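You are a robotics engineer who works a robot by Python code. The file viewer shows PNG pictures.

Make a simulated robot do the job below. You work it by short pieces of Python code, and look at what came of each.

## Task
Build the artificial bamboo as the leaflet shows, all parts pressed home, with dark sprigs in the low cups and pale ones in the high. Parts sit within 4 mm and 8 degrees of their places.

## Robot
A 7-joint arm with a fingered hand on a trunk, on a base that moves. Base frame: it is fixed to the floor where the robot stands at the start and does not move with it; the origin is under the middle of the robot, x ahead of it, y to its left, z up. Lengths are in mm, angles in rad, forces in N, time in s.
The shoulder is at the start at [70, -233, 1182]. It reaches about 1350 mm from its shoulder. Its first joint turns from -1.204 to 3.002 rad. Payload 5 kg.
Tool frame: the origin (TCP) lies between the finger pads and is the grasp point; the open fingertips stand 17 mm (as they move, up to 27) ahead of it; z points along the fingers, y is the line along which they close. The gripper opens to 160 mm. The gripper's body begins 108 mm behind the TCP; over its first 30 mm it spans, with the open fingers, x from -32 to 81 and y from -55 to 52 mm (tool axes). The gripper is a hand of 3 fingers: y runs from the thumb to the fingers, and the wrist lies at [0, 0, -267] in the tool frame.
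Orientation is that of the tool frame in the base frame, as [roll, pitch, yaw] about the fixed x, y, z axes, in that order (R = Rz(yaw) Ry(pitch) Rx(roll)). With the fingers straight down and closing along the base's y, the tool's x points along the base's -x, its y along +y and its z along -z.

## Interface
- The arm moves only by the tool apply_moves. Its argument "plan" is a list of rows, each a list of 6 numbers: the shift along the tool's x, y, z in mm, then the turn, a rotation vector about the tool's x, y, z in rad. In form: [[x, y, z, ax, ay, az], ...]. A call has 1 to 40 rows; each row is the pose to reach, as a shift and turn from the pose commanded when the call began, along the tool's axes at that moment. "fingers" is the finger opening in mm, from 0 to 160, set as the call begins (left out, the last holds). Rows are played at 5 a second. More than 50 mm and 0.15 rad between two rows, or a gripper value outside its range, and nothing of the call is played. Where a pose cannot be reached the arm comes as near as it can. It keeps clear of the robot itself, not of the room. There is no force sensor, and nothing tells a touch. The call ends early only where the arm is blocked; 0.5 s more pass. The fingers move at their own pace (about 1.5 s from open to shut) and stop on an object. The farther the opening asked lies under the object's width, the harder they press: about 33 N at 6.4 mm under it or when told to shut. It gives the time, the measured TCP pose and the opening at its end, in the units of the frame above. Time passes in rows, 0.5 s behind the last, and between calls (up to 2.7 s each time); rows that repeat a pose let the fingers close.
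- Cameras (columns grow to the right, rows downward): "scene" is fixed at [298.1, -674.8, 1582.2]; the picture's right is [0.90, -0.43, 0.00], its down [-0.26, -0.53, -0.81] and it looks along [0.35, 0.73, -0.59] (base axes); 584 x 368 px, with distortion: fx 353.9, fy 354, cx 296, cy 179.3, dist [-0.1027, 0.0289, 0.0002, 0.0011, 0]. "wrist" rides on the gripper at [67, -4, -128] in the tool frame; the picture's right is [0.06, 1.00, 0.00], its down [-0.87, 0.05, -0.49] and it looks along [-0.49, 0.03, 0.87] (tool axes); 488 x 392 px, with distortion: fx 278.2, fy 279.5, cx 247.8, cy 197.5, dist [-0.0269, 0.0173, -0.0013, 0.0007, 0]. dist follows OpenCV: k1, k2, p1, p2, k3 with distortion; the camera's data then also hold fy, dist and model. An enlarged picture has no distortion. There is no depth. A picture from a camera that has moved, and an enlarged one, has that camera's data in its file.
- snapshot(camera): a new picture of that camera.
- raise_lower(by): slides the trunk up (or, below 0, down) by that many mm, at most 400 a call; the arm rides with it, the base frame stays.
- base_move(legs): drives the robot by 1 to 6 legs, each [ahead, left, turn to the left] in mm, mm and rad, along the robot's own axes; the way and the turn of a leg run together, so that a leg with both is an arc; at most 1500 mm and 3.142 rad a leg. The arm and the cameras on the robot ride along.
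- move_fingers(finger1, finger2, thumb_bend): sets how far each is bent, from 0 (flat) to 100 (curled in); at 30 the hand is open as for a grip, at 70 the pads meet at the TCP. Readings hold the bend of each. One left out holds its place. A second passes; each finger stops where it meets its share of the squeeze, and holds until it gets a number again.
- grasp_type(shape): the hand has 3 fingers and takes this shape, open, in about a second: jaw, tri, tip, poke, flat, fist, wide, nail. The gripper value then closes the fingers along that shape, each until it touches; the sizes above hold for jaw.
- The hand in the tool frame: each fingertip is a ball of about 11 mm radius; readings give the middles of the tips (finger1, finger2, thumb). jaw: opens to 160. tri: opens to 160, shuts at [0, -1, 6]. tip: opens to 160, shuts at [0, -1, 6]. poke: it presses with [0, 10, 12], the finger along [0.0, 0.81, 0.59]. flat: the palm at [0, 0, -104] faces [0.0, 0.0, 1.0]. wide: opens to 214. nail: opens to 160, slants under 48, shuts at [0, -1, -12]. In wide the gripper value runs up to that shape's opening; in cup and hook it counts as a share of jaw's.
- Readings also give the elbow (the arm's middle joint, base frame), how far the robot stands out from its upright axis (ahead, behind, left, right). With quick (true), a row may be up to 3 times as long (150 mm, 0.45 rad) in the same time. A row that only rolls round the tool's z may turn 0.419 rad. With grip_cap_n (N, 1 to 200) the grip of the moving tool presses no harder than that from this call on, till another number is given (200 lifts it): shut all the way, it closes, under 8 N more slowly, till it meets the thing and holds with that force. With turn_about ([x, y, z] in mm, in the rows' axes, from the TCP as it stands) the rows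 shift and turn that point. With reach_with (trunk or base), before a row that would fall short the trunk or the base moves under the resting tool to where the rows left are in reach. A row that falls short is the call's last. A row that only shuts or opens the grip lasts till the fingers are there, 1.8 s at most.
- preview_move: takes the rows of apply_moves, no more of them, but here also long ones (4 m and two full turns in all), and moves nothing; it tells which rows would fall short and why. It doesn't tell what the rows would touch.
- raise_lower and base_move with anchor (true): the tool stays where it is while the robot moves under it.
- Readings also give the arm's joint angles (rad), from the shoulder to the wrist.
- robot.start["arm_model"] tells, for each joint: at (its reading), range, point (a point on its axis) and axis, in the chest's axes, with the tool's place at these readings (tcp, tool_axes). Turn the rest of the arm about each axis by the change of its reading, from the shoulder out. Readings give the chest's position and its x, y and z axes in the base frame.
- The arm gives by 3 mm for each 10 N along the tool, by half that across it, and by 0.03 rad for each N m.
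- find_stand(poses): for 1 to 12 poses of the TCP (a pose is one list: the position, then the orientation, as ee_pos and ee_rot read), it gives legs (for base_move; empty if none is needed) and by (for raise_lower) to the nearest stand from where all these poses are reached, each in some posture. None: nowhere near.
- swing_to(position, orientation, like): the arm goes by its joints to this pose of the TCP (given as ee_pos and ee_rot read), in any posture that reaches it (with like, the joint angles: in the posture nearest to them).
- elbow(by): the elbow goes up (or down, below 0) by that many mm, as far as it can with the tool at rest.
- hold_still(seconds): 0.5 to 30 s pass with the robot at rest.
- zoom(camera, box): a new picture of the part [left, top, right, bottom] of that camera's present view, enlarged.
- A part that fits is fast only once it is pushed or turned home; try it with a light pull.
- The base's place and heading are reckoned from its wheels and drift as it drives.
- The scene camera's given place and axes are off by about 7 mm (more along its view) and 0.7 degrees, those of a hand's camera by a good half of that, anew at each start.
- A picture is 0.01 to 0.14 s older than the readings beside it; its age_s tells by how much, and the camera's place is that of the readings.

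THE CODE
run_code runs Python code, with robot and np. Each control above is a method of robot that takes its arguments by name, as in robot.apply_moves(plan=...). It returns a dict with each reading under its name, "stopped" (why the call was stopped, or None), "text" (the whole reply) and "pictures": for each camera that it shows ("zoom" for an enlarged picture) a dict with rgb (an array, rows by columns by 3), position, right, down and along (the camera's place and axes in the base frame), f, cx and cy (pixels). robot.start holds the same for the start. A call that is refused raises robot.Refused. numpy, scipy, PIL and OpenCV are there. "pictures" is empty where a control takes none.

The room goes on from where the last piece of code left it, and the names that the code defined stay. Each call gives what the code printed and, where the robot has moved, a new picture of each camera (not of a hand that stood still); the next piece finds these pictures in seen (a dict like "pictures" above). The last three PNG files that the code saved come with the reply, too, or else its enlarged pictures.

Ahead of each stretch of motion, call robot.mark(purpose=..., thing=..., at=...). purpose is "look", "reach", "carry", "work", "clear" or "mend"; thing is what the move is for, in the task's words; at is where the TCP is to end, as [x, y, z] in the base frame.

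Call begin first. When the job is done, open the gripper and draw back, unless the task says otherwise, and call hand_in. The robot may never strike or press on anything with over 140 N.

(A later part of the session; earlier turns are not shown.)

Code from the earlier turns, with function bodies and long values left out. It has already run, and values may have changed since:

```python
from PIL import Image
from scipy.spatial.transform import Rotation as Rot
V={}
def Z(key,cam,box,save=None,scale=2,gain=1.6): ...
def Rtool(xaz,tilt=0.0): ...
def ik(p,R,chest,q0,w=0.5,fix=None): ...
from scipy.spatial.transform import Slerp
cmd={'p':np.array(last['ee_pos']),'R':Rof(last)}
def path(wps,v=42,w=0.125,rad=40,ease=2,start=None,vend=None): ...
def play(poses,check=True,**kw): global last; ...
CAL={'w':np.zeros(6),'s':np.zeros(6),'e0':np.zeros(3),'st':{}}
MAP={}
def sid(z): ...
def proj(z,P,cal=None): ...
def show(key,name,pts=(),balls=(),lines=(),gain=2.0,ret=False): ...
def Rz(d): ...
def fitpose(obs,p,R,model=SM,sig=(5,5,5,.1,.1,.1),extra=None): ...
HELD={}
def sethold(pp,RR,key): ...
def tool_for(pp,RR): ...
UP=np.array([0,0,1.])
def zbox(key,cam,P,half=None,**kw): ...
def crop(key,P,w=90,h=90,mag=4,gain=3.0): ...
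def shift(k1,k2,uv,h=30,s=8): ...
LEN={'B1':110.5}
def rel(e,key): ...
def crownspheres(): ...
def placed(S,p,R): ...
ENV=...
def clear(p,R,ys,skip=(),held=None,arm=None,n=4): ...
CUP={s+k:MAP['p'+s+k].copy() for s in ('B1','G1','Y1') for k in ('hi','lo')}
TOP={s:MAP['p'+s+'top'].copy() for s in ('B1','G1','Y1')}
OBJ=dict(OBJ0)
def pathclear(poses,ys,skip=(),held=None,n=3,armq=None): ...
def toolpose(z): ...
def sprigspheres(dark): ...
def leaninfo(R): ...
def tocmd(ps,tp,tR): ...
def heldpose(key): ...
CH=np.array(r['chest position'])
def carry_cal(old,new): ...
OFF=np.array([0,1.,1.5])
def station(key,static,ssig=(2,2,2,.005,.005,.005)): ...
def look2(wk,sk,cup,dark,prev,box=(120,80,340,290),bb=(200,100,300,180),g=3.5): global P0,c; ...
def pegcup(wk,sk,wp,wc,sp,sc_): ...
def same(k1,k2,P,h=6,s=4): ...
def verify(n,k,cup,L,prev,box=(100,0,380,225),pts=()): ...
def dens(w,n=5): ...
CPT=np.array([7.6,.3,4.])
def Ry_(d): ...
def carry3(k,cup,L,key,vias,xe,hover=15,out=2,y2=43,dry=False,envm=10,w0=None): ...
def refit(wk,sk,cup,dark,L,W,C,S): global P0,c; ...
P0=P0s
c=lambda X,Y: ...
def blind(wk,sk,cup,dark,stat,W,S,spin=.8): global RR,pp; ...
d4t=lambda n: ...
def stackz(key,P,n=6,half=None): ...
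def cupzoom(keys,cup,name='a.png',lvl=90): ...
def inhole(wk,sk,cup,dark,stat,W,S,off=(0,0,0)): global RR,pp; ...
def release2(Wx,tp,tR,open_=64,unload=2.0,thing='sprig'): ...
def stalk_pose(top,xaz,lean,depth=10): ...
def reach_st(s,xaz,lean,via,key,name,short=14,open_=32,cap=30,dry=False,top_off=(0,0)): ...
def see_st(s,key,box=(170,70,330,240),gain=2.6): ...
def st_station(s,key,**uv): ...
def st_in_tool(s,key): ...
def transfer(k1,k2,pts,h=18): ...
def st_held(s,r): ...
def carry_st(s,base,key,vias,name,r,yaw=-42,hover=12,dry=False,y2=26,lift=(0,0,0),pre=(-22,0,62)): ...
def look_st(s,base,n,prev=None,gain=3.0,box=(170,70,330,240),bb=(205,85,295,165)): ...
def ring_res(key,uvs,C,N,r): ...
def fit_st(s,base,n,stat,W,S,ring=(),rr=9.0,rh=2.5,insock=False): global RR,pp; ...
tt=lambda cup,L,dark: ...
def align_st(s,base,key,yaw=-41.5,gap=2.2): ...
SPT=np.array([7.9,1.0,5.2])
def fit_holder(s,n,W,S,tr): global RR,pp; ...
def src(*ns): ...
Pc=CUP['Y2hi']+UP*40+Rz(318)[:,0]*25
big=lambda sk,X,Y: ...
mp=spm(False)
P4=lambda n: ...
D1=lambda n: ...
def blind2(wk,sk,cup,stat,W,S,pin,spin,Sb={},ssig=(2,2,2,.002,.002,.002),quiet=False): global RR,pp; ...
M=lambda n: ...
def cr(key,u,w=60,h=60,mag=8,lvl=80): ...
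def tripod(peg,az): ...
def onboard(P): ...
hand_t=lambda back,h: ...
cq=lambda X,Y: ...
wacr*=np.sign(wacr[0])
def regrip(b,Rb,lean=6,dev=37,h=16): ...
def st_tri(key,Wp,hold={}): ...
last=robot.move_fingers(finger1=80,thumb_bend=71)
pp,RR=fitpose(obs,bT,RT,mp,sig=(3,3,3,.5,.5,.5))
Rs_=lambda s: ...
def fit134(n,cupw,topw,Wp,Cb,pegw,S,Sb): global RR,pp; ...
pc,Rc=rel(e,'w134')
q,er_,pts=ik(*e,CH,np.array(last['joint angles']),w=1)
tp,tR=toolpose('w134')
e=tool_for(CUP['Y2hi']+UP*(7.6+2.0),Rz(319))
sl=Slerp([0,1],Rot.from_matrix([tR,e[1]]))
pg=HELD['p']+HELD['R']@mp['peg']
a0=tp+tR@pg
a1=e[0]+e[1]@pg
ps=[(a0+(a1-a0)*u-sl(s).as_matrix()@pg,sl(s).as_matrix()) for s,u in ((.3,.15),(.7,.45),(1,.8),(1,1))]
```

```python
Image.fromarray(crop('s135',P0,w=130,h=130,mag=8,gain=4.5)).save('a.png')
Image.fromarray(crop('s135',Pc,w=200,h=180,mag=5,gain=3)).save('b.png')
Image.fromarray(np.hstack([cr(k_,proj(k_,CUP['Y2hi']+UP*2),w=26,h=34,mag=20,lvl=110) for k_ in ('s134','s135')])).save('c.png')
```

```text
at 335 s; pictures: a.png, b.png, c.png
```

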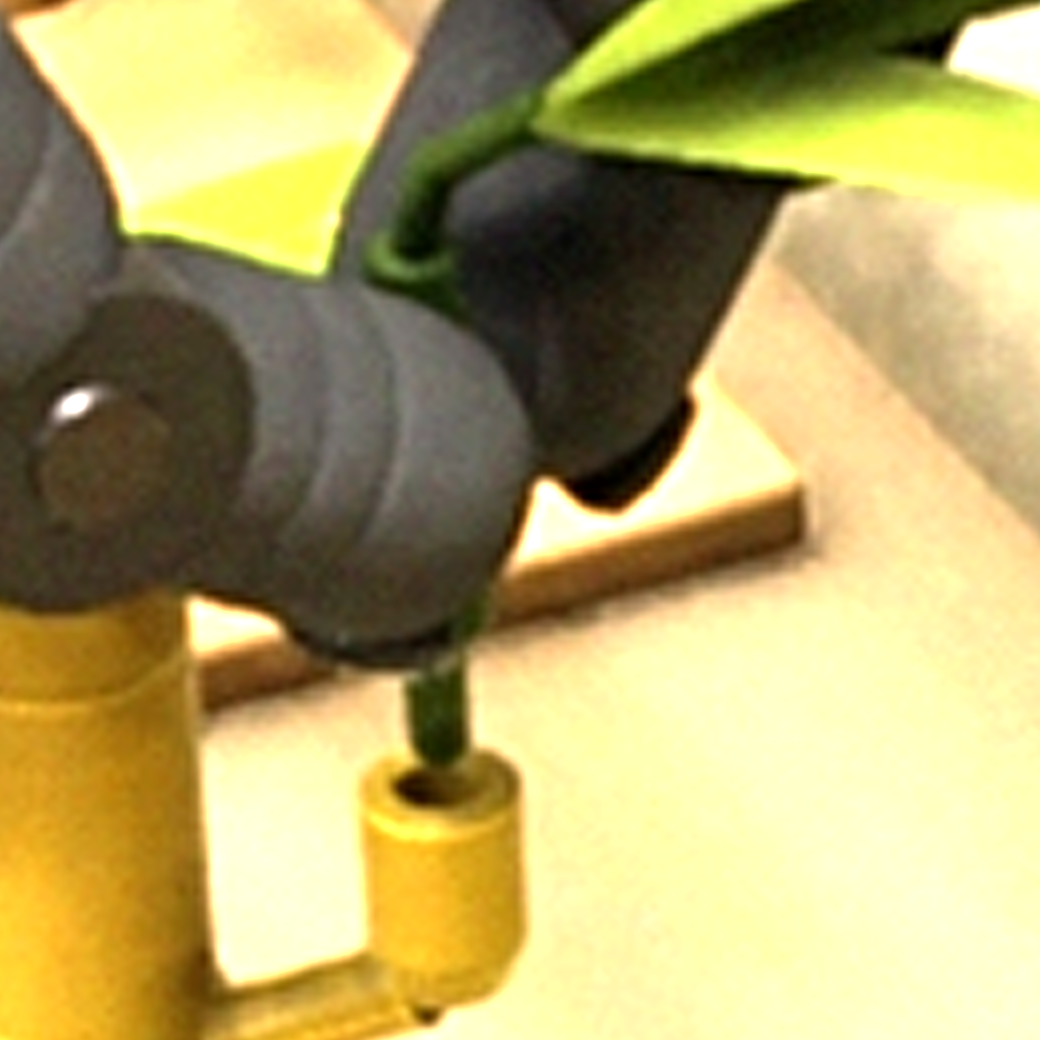

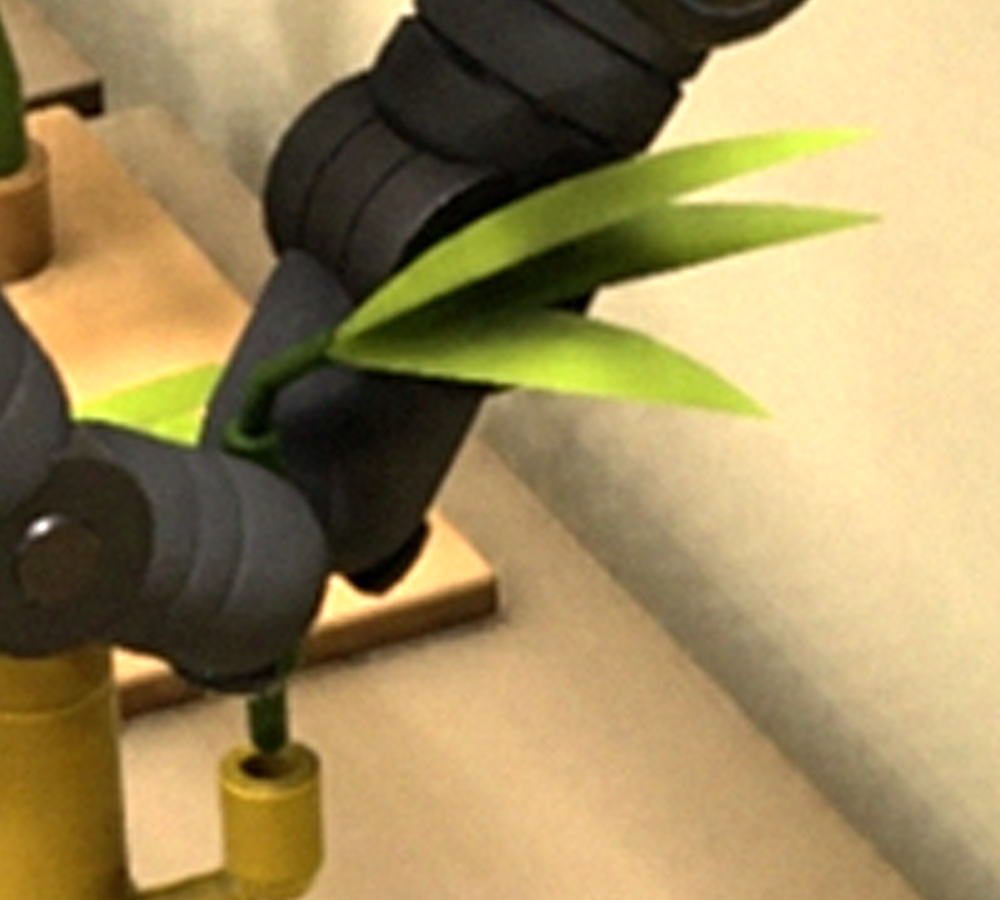

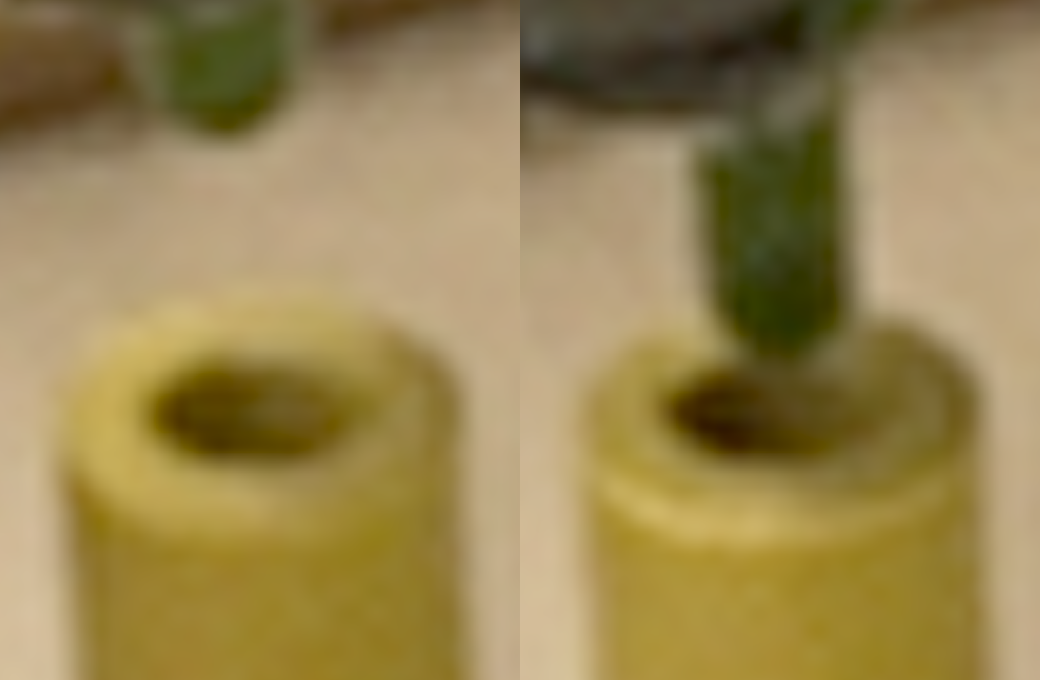

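```python
fit134(135,(411,485),(663,700),{'l':(316,128),'r':(100,328),'m':(92,222)},{'t':(423,543),'b':(326,532)},(393,520),{'peg':(440,750),'t':(413,258),'b':(537,118)},{'m':(876,131),'r':(883,217),'l':(771,416)})
dd=pegcup('w135c','s135',(393,520),(411,485),c(440,750),c(440,786))
```

```text
cam [-1.17  0.81  0.88] [0.03 0.02 0.02] [-0.1, 0.0, 0.3, 0.0]
fit [ 589.46  138.35 1024.77] tilt [0.05 0.04] yaw -41.2 sd [0.09 0.17 0.16] [0.27 0.23 0.32] res [-0.1  0.9  2.3 -0.2  0.7  1.5  0.3 -0.7  0.3 -0.7  1.2  0.3  1.2 -0.8  0.6 -0.6 -0.1  0.7  2.   0.4  0.9  1.5  0.8  0.7]
peg-cup [0.34 0.29 2.43] base-cup [ 0.35  0.29 10.03] pin [7.18 1.91 4.  ] across -1.33
peg [ 589.52  138.54 1016.87] [0.15 0.15] cup [ 589.09  138.08 1014.71] [0.02 0.02] d [0.43 0.47 2.16]
at 335 s; pictures: none, as the robot has not moved
```

```python
robot.mark(purpose='work',thing='pale sprig',at=list(tool_for(CUP['Y2hi'],Rz(318))[0]))
p0=cmd['p'].copy();R0=cmd['R'];d=np.array([-.42,-.5,0])
play([(p0+d-UP*.8,R0),(p0+d-UP*2.2,R0),(p0+d-UP*3.7,R0)])
def relook(n,prev):
    Z('w%d'%n,'wrist',[100,20,400,290]);Z('w%db'%n,'wrist',[215,130,305,215]);Z('w%dc'%n,'wrist',[232,135,280,175]);zbox('s%d'%n,'scene',CUP['Y2hi']+UP*20);carry_cal('w%d'%prev,'w%d'%n)
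    Image.fromarray(np.hstack([show('w%db'%n,'',gain=3.2,ret=True),show('w%dc'%n,'',gain=4.2,ret=True)])).save('c.png')
    Image.fromarray(np.hstack([cr(k_,proj(k_,CUP['Y2hi']+UP*12),w=60,h=80,mag=10,lvl=110) for k_ in ('s%d'%prev,'s%d'%n)])).save('a.png')
    print('in hand',[shift('w%d'%prev,'w%d'%n,u,10,12) for u in ((318,145),(115,238),(706,407))])
    P=pp+RR@mp['b'];J=proj('s%d'%prev,P-UP)-proj('s%d'%prev,P)
    for off in ((12,-3),(25,-4)):
        r_=shift('s%d'%prev,'s%d'%n,proj('s%d'%prev,P)+off,7,20);print(r_,r_[0]@J/(J@J) if r_ else None)
    print('cup',same('s%d'%prev,'s%d'%n,CUP['Y2hi']-UP*11,7))
relook(136,135)
```

```text
t 336.0 n 3 ee [591.3, 144.7, 1041.3] err [-0.2  1.4  2.8] [ 0.14 -0.04  0.13] gap 9.3 tips [[15.0, 10.3, 2.6], [-15.5, 42.3, 6.0], [-0.2, -8.4, 4.5]] q [ 2.66  0.36 -2.23  1.7  -1.32  0.95 -0.59] stop None
in hand [(array([-0.22, -5.43]), 0.95), (array([  0.28, -10.27]), 0.99), (array([ 0.3 , -0.16]), 1.0)]
(array([ 3.68, 18.67]), 0.94) 5.140134789789306
(array([ 2.08, 19.35]), 0.95) 5.303522344164799
cup (array([ 1.09, -0.53]), 0.89)
at 336 s; pictures: scene, wrist, c.png, a.png
```

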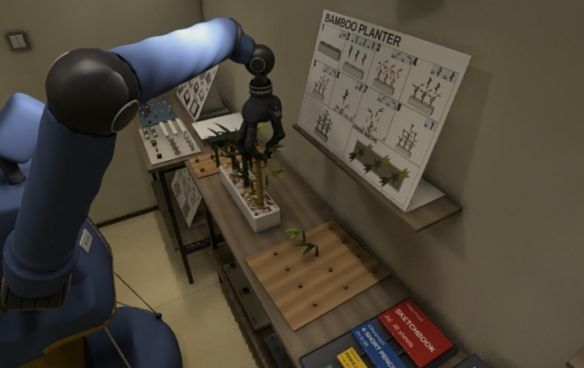

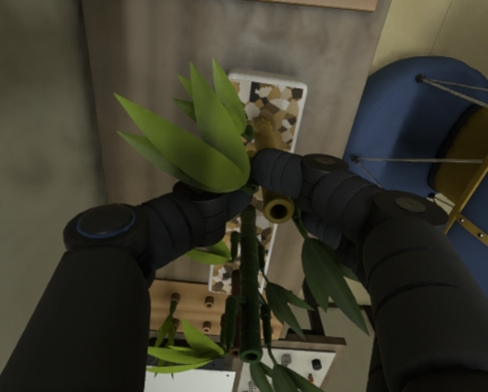

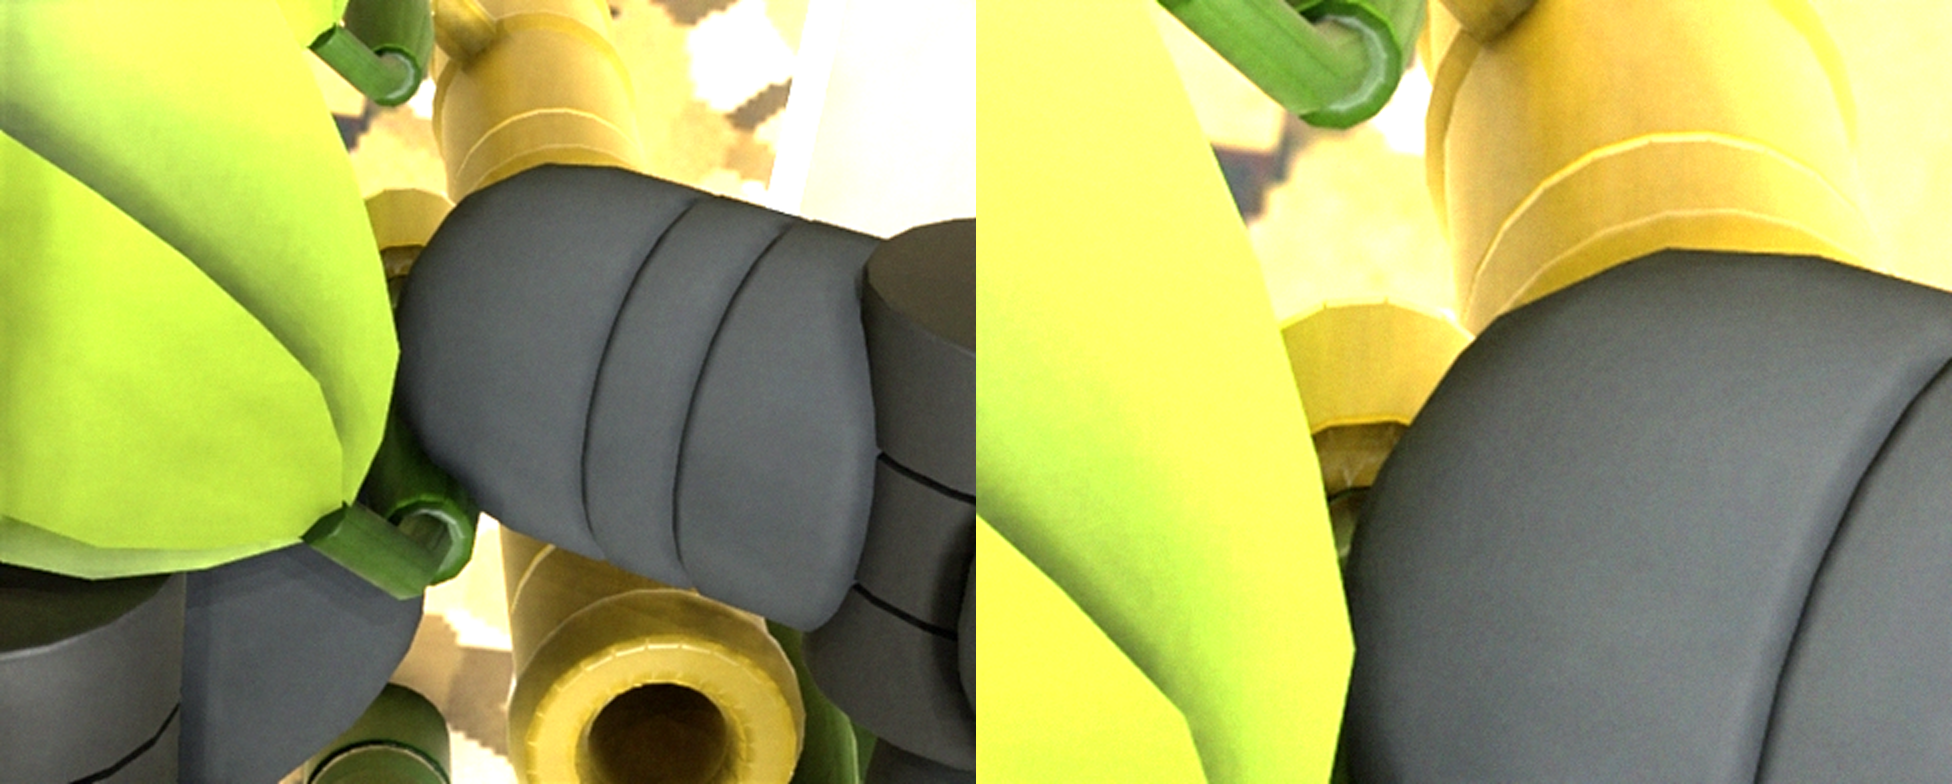

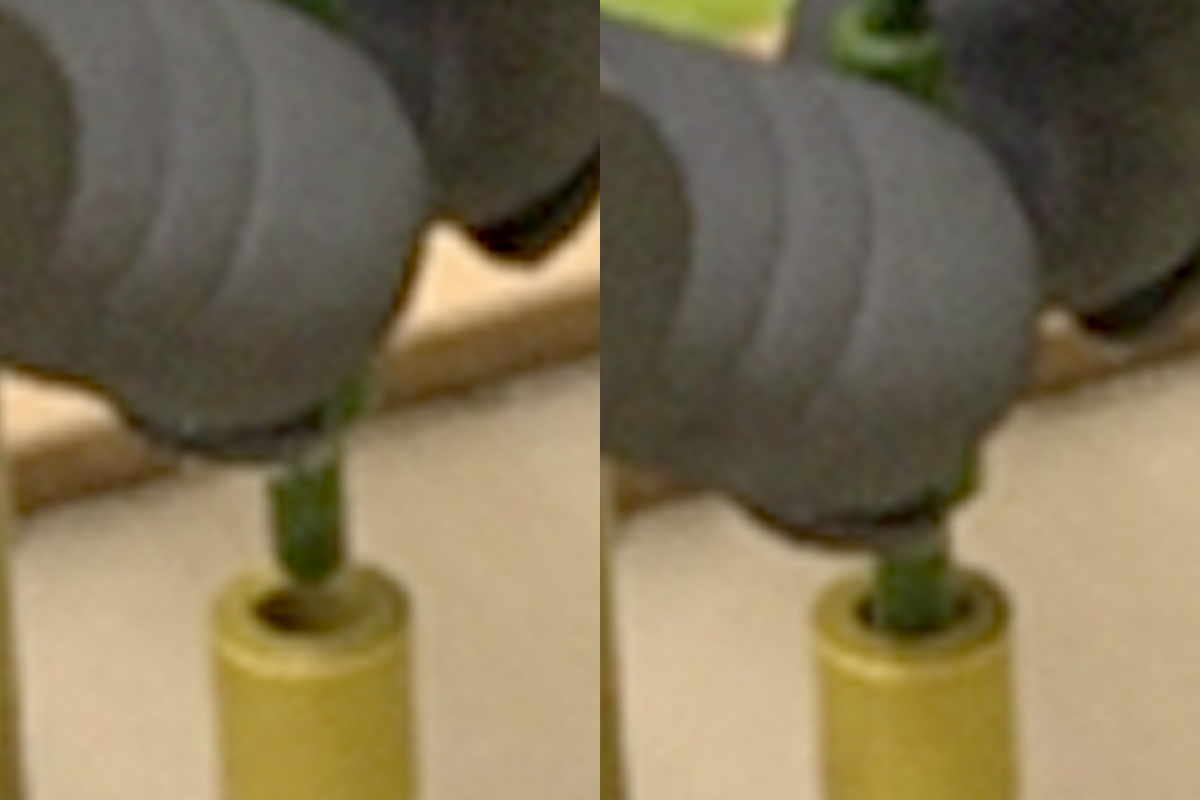

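```python
p0=cmd['p'].copy();R0=cmd['R'];d=np.array([0,.45,0])
play([(p0+d-UP*z,R0) for z in (2.8,5.6,7.8,9.1)])
relook(137,136)
P=CUP['Y2hi']+UP*5.6+Rz(318.8)@mp['b'];J=proj('s136',P-UP)-proj('s136',P)
for off in ((12,-3),(25,-4),(-30,30)):
    r_=shift('s136','s137',proj('s136',P)+off,7,24);print(r_,r_[0]@J/(J@J) if r_ else None)
show('s137','b.png',gain=3,pts=[CUP['Y2hi']-UP*1.1+Rz(318.8)@v for v in mp.values()])
```

```text
t 337.0 n 4 ee [589.7, 144.2, 1032.4] err [-1.8  0.5  3. ] [ 0.16 -0.16  0.13] gap 9.2 tips [[15.0, 10.3, 2.6], [-15.5, 42.3, 6.0], [-1.2, -8.7, 3.0]] q [ 2.65  0.37 -2.23  1.71 -1.32  0.93 -0.57] stop None
in hand [(array([-3.77,  6.04]), 0.97), (array([-5.14, 13.14]), 0.98), (array([-0.14, -0.09]), 1.0)]
(array([-1.78, 24.23]), 0.99) 6.578709025707141
(array([-1.92, 23.98]), 0.99) 6.507308607854209
cup (array([-5.32, -0.29]), 0.42)
(array([-1.74, 24.34]), 0.97) 6.642789021077813
(array([-1.85, 24.01]), 0.99) 6.5493068301961905
(array([-1.66, 25.66]), 0.95) 7.005194037840471
at 337 s; pictures: scene, wrist, c.png, a.png, b.png
```

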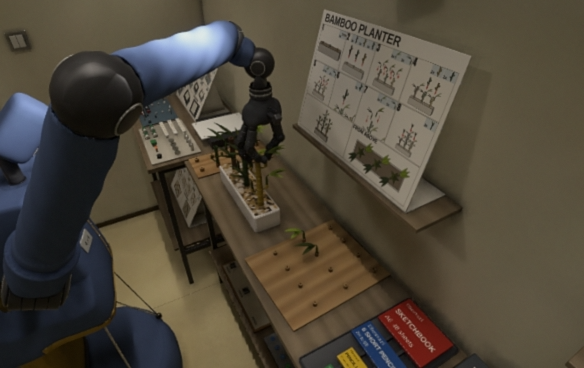

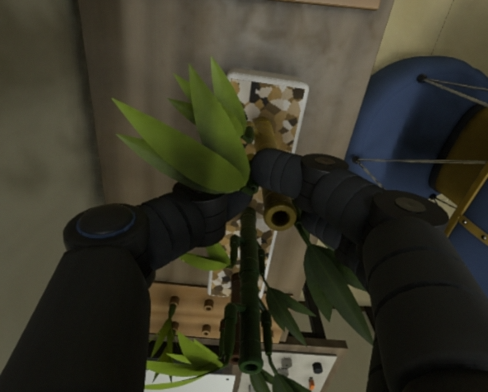

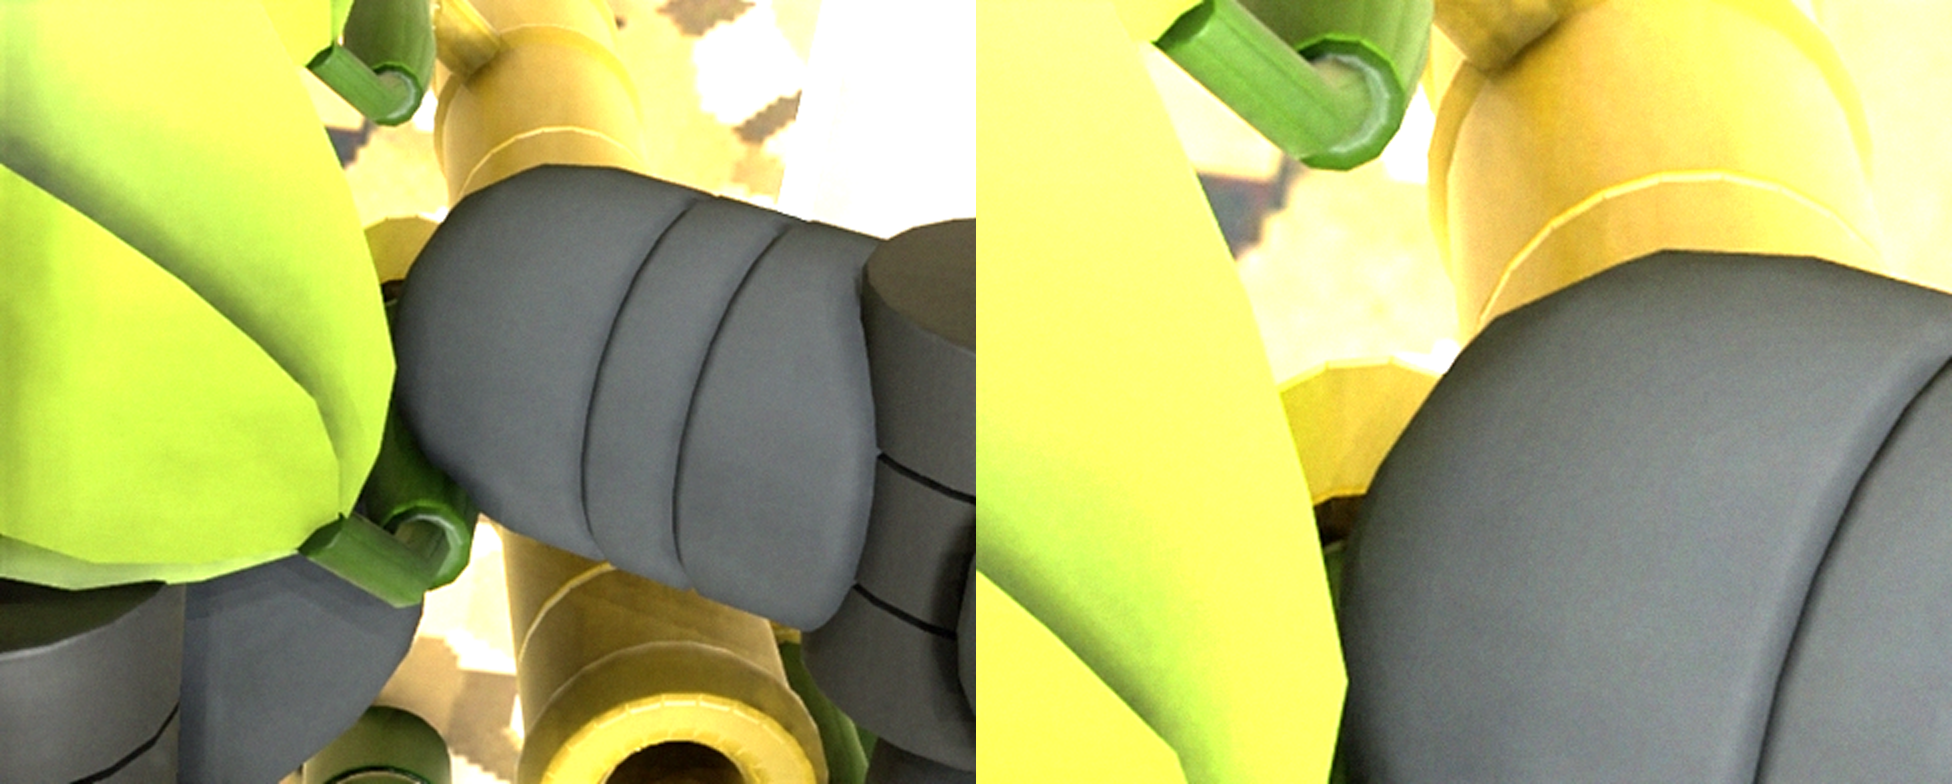

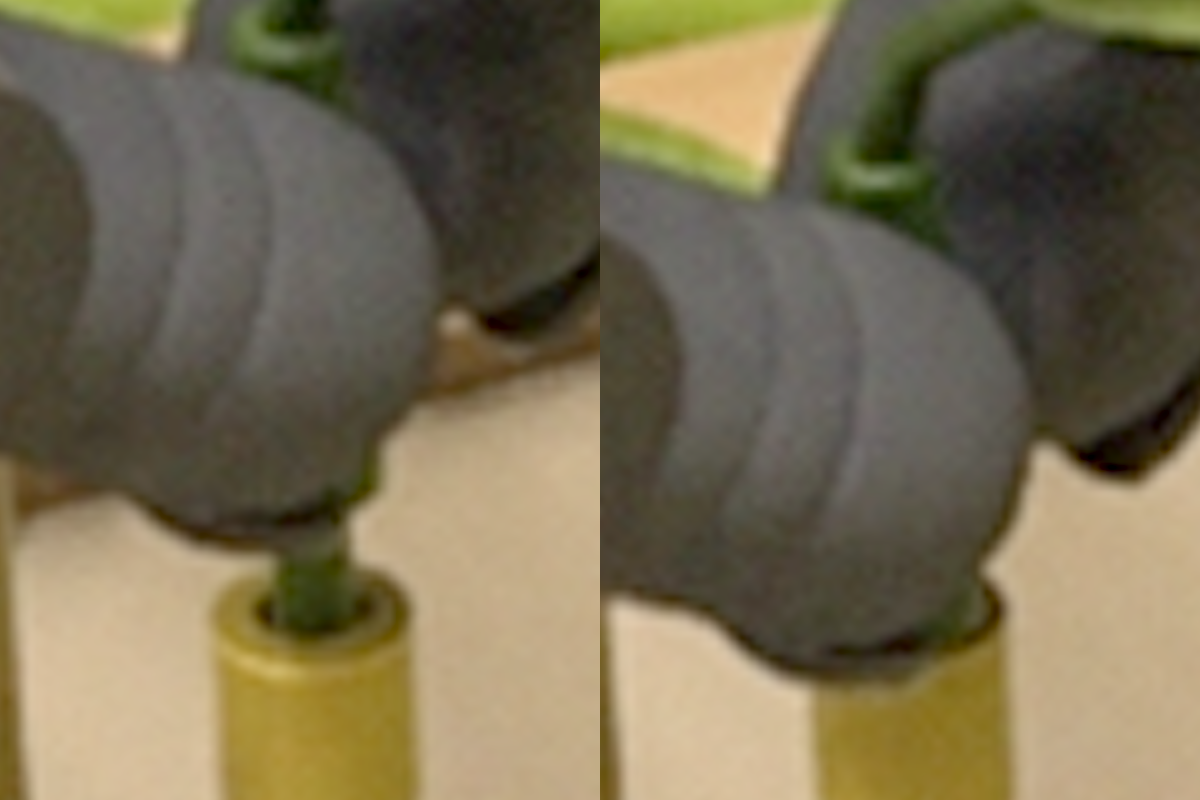

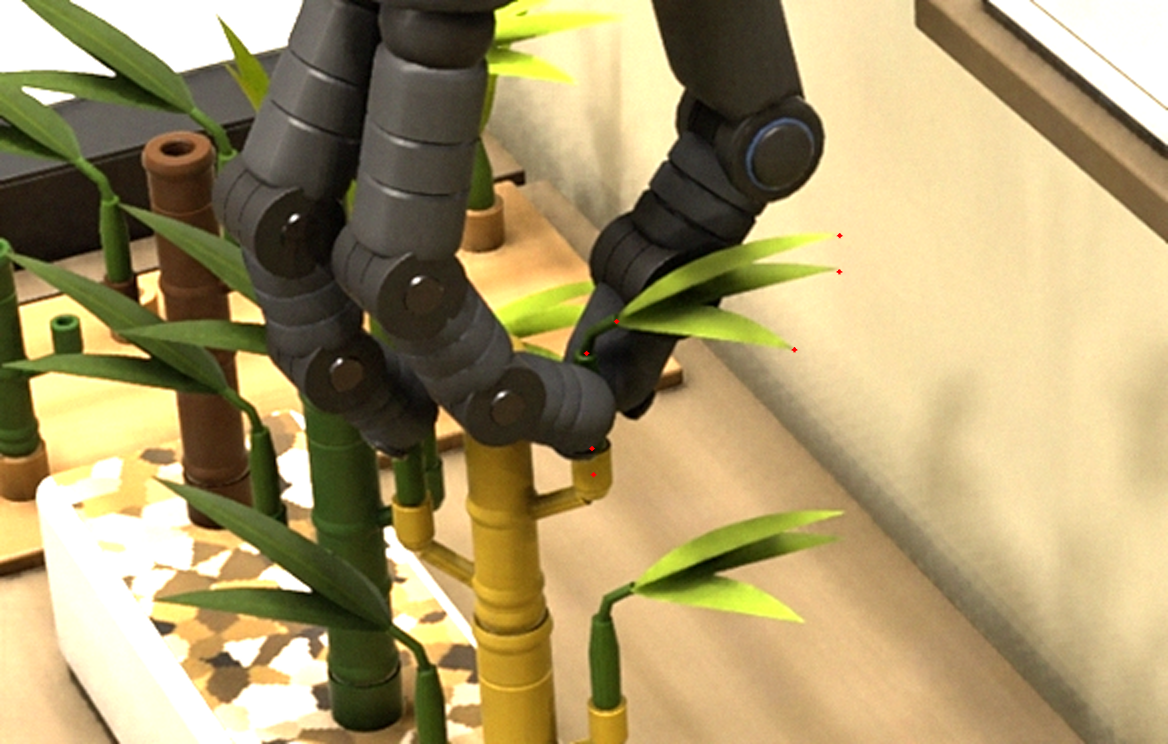

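```python
station('w137',[('w137b',TOP['Y2'],(687,820),25),('w137b',P4('t'),(388,92),8)]+[('w137',CUP['Y2hi']-UP*1.1+Rz(318.8)@mp[n],u,4) for n,u in {'l':(312,129),'m':(87,225),'r':(97,331)}.items()],ssig=(2,2,2,.002,.002,.002))
OBJ['p1']=placed(sprigspheres(False)[3:],CUP['Y2hi']-UP*1.1,Rz(318.8));tp,tR=toolpose('w137');print(tp,tR.T@(CUP['Y2hi']+UP*14-tp))
def exits(ys,it=70,seed=0):
    rng=np.random.default_rng(seed)
    def mk(x): return [(tp+[x[0],x[1],22],Rz(x[2]*.3)@tR,14),(tp+[x[3],x[4],50],Ry_(x[7]*.6)@Rz(x[2]*.7)@tR,25),(tp+[x[5],x[6],80],Ry_(x[7])@Rz(x[2])@tR,35)]
    def f(x):
        cl=pathclear(dens([(tp,tR)]+mk(x),4),ys,n=5);return -sum(np.exp(-(d-(6 if e in ENV else 0))/3) for d,h,e in cl)-1e-5*np.sum(x**2),cl
    x=np.zeros(8);b,cl=f(x)
    for i in range(it):
        xn=x+rng.normal(size=8)*[2,2,3,4,4,6,6,2]*(rng.random(8)<.45);v,c_=f(xn)
        if v>b: x,b,cl=xn,v,c_
    print(ys,x.round(1),cl);return mk(x)
EX={ys:exits(ys) for ys in ((24,42,-25),(37,37,-38),(43,43,-44))}
```

```text
cam [-0.45  0.75 -0.69] [0.   0.02 0.  ] [-0.4, -0.1, 0.2, 0.2, -0.1, 0.2, -0.5, 0.2, 0.8, -0.6]
[ 589.9   145.47 1032.04] [7.23 1.66 3.37]
(24, 42, -25) [ -0.9   1.6  19.7   0.2   4.7 -16.3  -1.3   2.1] [(5.3, 'f2', 'd1'), (5.7, 'f2', 'Y2'), (6.9, 'th', 'p1'), (7.4, 'f1', 'Y2'), (10.0, 'f1', 'p1')]
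(37, 37, -38) [-3.8  3.3 11.8  0.2  1.9 -1.6 -2.5  7.2] [(0.8, 'f2', 'Y2'), (3.7, 'f2', 'd1'), (13.1, 'f1', 'Y2'), (13.9, 'th', 'p1'), (22.6, 'f1', 'p1')]
(43, 43, -44) [-0.8  3.1  7.9 -0.9  3.1 -1.3 -3.6  4.7] [(5.7, 'f2', 'd1'), (6.7, 'f2', 'Y2'), (16.7, 'f1', 'Y2'), (17.5, 'th', 'p1'), (22.8, 'th', 'shelf')]
at 337 s; pictures: none, as the robot has not moved
```

```python
Wx=[(tp+[-1,2,24],tR,14),(tp+[-5,3,52],tR,25),(tp+[-12,6,85],tR,35)]
cl=pathclear(dens([(tp,tR)]+Wx,6),(43,43,-44),n=8,armq=np.array(last['joint angles']));print(cl)
if cl[0][0]>4 and all(d>11 for d,h,e in cl if e in ENV):
    release2(Wx,tp,tR,open_=64,unload=2,thing='pale sprig')
    verify(138,'p1','Y2hi',318.8,'s137',pts=[TOP['B1'],CUP['Y1hi']])
```

```text
[(5.7, 'f2', 'd1'), (6.7, 'f2', 'Y2'), (14.0, 'th', 'p1'), (16.7, 'f1', 'Y2'), (21.6, 'th', 'shelf'), (28.5, 'f1', 'p1'), (31.9, 'th', 'leaflet'), (33.0, 'f1', 'd1')]
t 337.6 n 1 ee [589.3, 144.8, 1032.3] err [-2.2  1.1  0.9] [ 0.14 -0.04  0.13] gap 11.6 tips [[14.6, 10.1, 0.8], [-15.5, 42.3, 6.0], [-0.3, -11.9, 4.6]] q [ 2.65  0.37 -2.23  1.71 -1.32  0.94 -0.57] stop None
t 341.0 n 7 ee [577.2, 150.3, 1118.4] err [-2.3  0.6  2. ] [ 0.27 -0.14  0.01] gap 63.9 tips [[15.5, 42.1, 6.7], [-15.5, 43.0, 6.1], [0.0, -44.4, 4.9]] q [ 2.78  0.26 -2.34  1.59 -1.35  1.12 -0.72] stop None
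(array([-0.01, -0.02]), 1.0)
(array([ 0.39, -0.26]), 0.98)
at 341 s; pictures: scene, wrist, a.png, b.png
```

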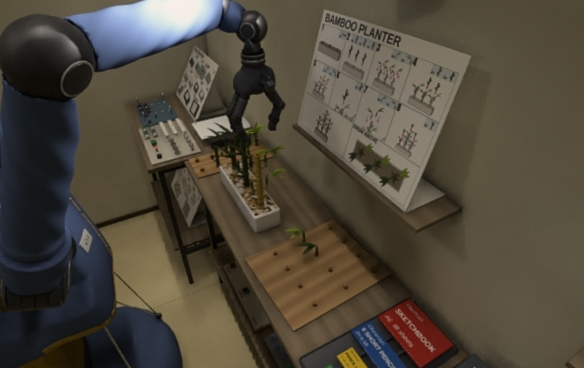

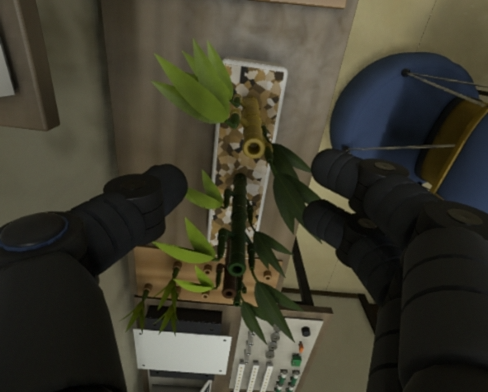

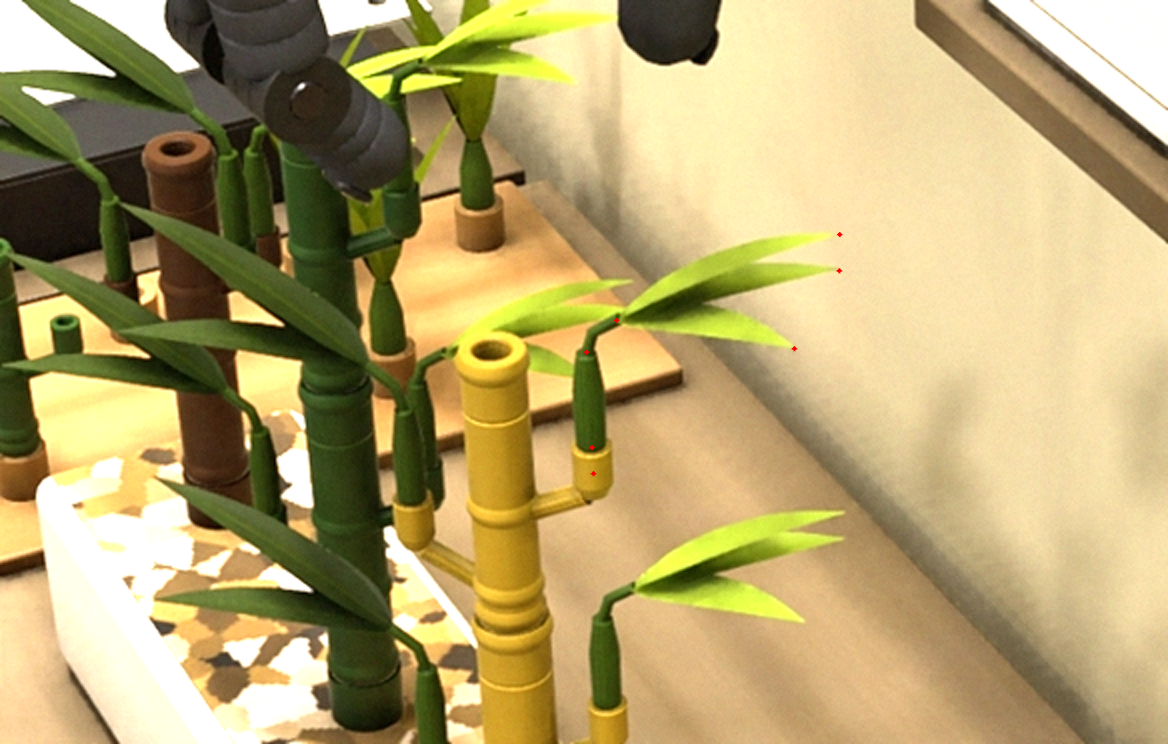

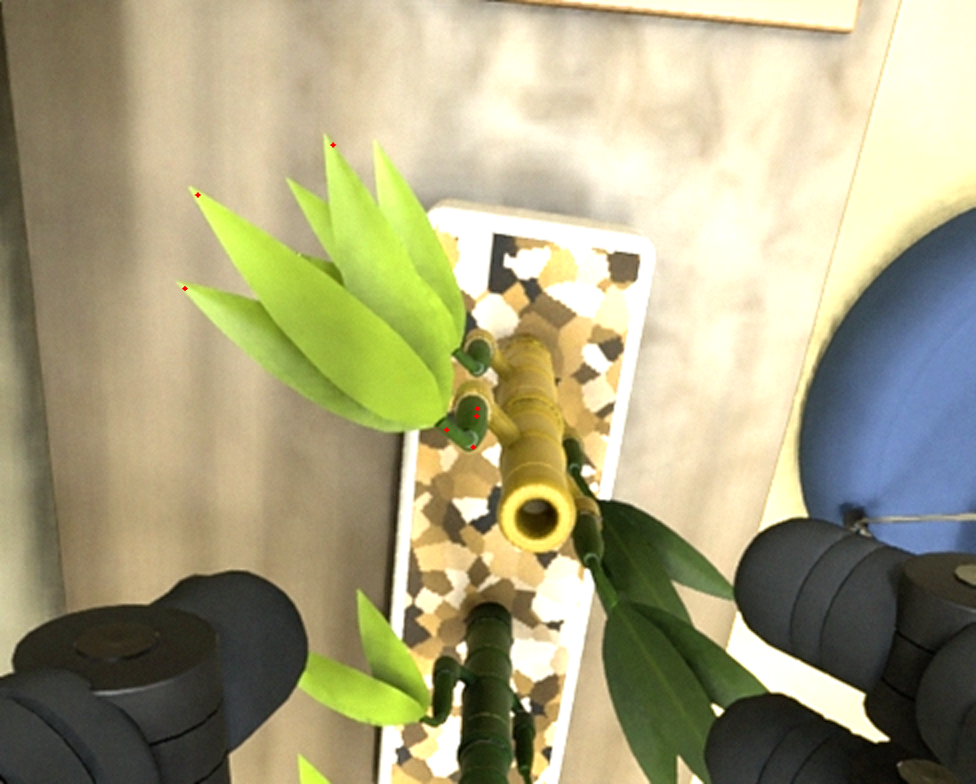

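```python
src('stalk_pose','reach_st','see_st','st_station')
print(SPT)
Z('s139','scene',[185,120,285,183]);show('s139','a.png',gain=2.6,pts=[MAP['G3top'],MAP['G3hi'],MAP['G3lo']]);print([proj('s139',MAP['G3'+n]).round() for n in ('top','hi','lo')])
```

```text
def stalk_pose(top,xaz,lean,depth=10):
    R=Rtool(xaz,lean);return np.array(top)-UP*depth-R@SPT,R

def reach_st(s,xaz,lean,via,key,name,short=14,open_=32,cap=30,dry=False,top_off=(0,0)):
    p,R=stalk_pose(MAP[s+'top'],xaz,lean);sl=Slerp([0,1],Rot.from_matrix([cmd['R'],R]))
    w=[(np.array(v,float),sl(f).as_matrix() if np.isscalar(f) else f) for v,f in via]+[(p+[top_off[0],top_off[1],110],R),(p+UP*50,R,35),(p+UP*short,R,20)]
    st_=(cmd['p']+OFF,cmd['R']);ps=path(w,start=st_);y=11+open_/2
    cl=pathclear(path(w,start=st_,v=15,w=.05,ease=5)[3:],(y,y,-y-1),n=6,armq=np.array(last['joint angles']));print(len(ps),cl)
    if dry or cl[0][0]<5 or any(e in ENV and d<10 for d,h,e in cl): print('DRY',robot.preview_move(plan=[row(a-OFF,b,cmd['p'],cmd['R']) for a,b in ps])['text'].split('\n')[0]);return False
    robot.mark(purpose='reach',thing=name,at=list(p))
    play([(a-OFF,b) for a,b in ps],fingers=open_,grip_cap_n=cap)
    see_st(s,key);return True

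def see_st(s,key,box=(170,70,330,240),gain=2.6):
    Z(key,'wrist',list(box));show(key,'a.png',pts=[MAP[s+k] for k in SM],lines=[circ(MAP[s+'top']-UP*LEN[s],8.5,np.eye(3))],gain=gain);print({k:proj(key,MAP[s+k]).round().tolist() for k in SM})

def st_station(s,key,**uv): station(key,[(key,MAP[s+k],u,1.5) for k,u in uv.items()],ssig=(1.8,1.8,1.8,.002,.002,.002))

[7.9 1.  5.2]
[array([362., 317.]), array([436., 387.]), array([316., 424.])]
at 341 s; pictures: a.png
```

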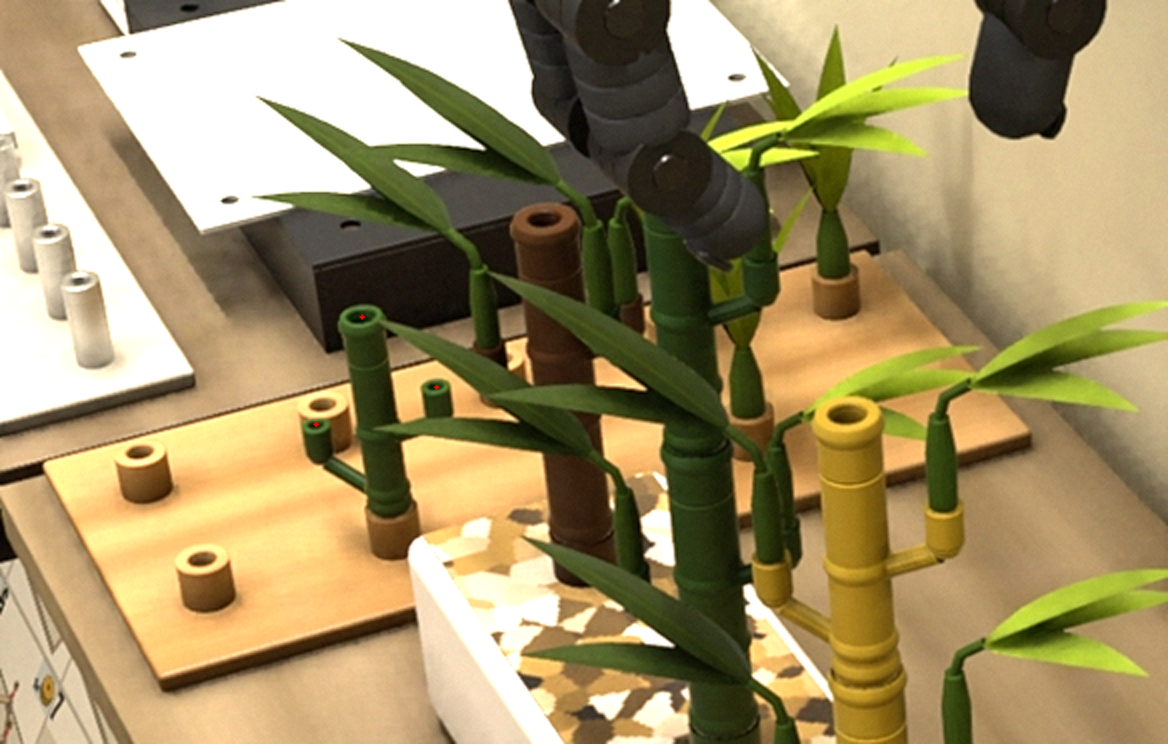

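```python
CR={'C1':np.array([657,526,806.]),'C2':np.array([653,601,806.]),'C3':np.array([720,605,806.])}
for k,v in CR.items(): OBJ[k]=placed(crownspheres(),v,Rz(-87))
top3=TOP['G2']+UP*(LEN['G3']-.9)
for xaz in (170,190,210,230,250,280,300):
    for lean in (0,5):
        p,R=stalk_pose(MAP['G3top'],xaz,lean);q,e,pts=ik(p,R,CH,np.array([2.3,0,-1.7,1.8,-1.1,.7,.6+np.radians(255-xaz)]),w=1)
        c1=pathclear([(p+UP*z,R) for z in (0,20,40,60,90,120)],(27,27,-28),skip=('G3',),n=2)
        p2_,R2=stalk_pose(top3,xaz-8,lean);q2,e2,pts2=ik(p2_,R2,CH,np.array([2.7,.2,-2.2,1.6,-1.2,1.1,np.radians(255-xaz)]),w=1)
        print(xaz,lean,c1,clear(p,R,(13,27,-12),n=3)[2:],round(e,1),q.round(2)[[4,6]],'|',clear(p2_,R2,(13,27,-12),n=2,arm=pts2,skip=('G3',)),round(e2,1),q2.round(2))
```

```text
170 0 [(-19.4, 'th', 'd6'), (16.1, 'palm', 'd6')] [(3.1, 'th', 'd6')] 0.0 [-1.16  1.87] | [(37.5, 'th', 'p3'), (47.2, 'f2', 'p3')] 0.0 [ 2.75  0.13 -2.27  1.53 -1.27  1.17  1.45]
170 5 [(-22.1, 'th', 'd6'), (14.4, 'palm', 'd6')] [(-0.8, 'th', 'd6')] 0.0 [-1.17  1.91] | [(38.0, 'th', 'p3'), (48.5, 'f2', 'p3')] 0.0 [ 2.76  0.16 -2.23  1.58 -1.25  1.07  1.52]
190 0 [(2.2, 'th', 'd6'), (21.5, 'palm', 'd6')] [(15.6, 'th', 'd6')] 0.0 [-1.16  1.52] | [(35.4, 'th', 'p3'), (53.6, 'f1', 'G2')] 0.0 [ 2.74  0.13 -2.27  1.53 -1.27  1.17  1.11]
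190 5 [(-3.3, 'th', 'd6'), (15.1, 'palm', 'd6')] [(8.3, 'th', 'd6')] 0.0 [-1.15  1.57] | [(36.0, 'th', 'p3'), (53.0, 'f1', 'G2')] 0.0 [ 2.75  0.18 -2.2   1.59 -1.24  1.06  1.2 ]
210 0 [(18.5, 'cam', 'd6'), (27.2, 'th', 'd6')] [(17.0, 'f2', 'G3')] 0.0 [-1.16  1.17] | [(35.0, 'th', 'p3'), (53.6, 'f1', 'G2')] 0.0 [ 2.74  0.13 -2.27  1.53 -1.27  1.17  0.76]
210 5 [(18.1, 'cam', 'd6'), (19.1, 'palm', 'd6')] [(16.9, 'f2', 'G3')] 0.0 [-1.13  1.23] | [(35.6, 'th', 'p3'), (53.0, 'f1', 'G2')] 0.0 [ 2.74  0.2  -2.19  1.59 -1.22  1.06  0.87]
230 0 [(1.4, 'cam', 'd6'), (35.9, 'palm', 'd6')] [(1.4, 'cam', 'd6')] 0.0 [-1.16  0.83] | [(36.3, 'th', 'p3'), (53.6, 'f1', 'G2')] 0.0 [ 2.74  0.12 -2.26  1.53 -1.27  1.17  0.42]
230 5 [(-6.8, 'cam', 'd6'), (25.1, 'palm', 'd6')] [(-3.0, 'th', 'G3')] 0.0 [-1.12  0.89] | [(36.8, 'th', 'p3'), (53.0, 'f1', 'G2')] 0.0 [ 2.73  0.22 -2.17  1.59 -1.22  1.07  0.53]
250 0 [(1.9, 'cam', 'd6'), (34.4, 'th', 'C1')] [(1.9, 'cam', 'd6')] 0.0 [-1.16  0.48] | [(39.0, 'th', 'p3'), (48.0, 'f2', 'd3')] 0.0 [ 2.74  0.12 -2.26  1.53 -1.27  1.17  0.07]
250 5 [(-10.7, 'cam', 'd6'), (29.9, 'palm', 'd6')] [(-3.0, 'th', 'G3')] 0.0 [-1.12  0.54] | [(39.5, 'th', 'p3'), (49.7, 'f2', 'd3')] 0.0 [ 2.72  0.22 -2.17  1.58 -1.22  1.09  0.18]
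280 0 [(18.7, 'cam', 'd6'), (32.5, 'f1', 'd6')] [(17.0, 'f2', 'G3')] 0.0 [-1.16 -0.03] | [(44.1, 'f2', 'd3'), (44.4, 'th', 'p3')] 0.0 [ 2.74  0.13 -2.25  1.54 -1.27  1.17 -0.44]
280 5 [(11.4, 'cam', 'd6'), (23.1, 'f1', 'd6')] [(11.4, 'cam', 'd6')] 0.0 [-1.12  0.  ] | [(44.8, 'th', 'p3'), (45.9, 'f2', 'd3')] 0.0 [ 2.71  0.21 -2.18  1.56 -1.23  1.14 -0.37]
300 0 [(20.7, 'f1', 'd6'), (28.9, 'palm', 'd6')] [(17.0, 'f2', 'G3')] 0.0 [-1.16 -0.38] | [(45.9, 'f1', 'p3'), (46.7, 'f2', 'd3')] 0.0 [ 2.75  0.13 -2.25  1.54 -1.27  1.17 -0.79]
300 5 [(11.9, 'f1', 'd6'), (19.7, 'palm', 'd6')] [(11.9, 'f1', 'd6')] 0.0 [-1.12 -0.36] | [(45.5, 'f1', 'p3'), (48.4, 'f2', 'd3')] 0.0 [ 2.71  0.19 -2.2   1.55 -1.24  1.18 -0.75]
at 341 s; pictures: none, as the robot has not moved
```

```python
via=[((548,225,1148),.3),((535,400,1110),.8),((527,515,1040),1.)]
sl=Slerp([0,1],Rot.from_matrix([cmd['R'],Rtool(287,2)]))
print(pathclear(path([(np.array(v,float),sl(s).as_matrix()) for v,s in via[:2]],start=(cmd['p']+OFF,cmd['R']),v=10,ease=4),(43,43,-44),n=4))
reach_st('G3',287,2,via,'w140','thin green stalk')
```

```text
[(24.4, 'f1', 'd3'), (29.4, 'th', 'p3'), (31.0, 'f2', 'd3'), (38.6, 'th', 'shelf')]
17 [(10.2, 'f1', 'G3'), (13.1, 'th', 'G3'), (18.0, 'f2', 'G3'), (26.0, 'f1', 'd6'), (30.2, 'f1', 'd3'), (31.2, 'cam', 'd6')]
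t 344.9 n 17 ee [526.1, 528.5, 890.9] err [-0.2  1.6  1.7] [-0.17 -0.21 -0.06] gap 32.6 tips [[14.7, 25.4, 6.1], [-15.0, 27.0, 6.1], [0.0, -28.1, 5.1]] q [ 2.39 -0.06 -1.92  1.62 -1.07  0.79 -0.11] stop None
{'top': [494.0, 471.0], 'hi': [406.0, 232.0], 'lo': [558.0, 464.0]}
at 345 s; pictures: scene, wrist, a.png
```

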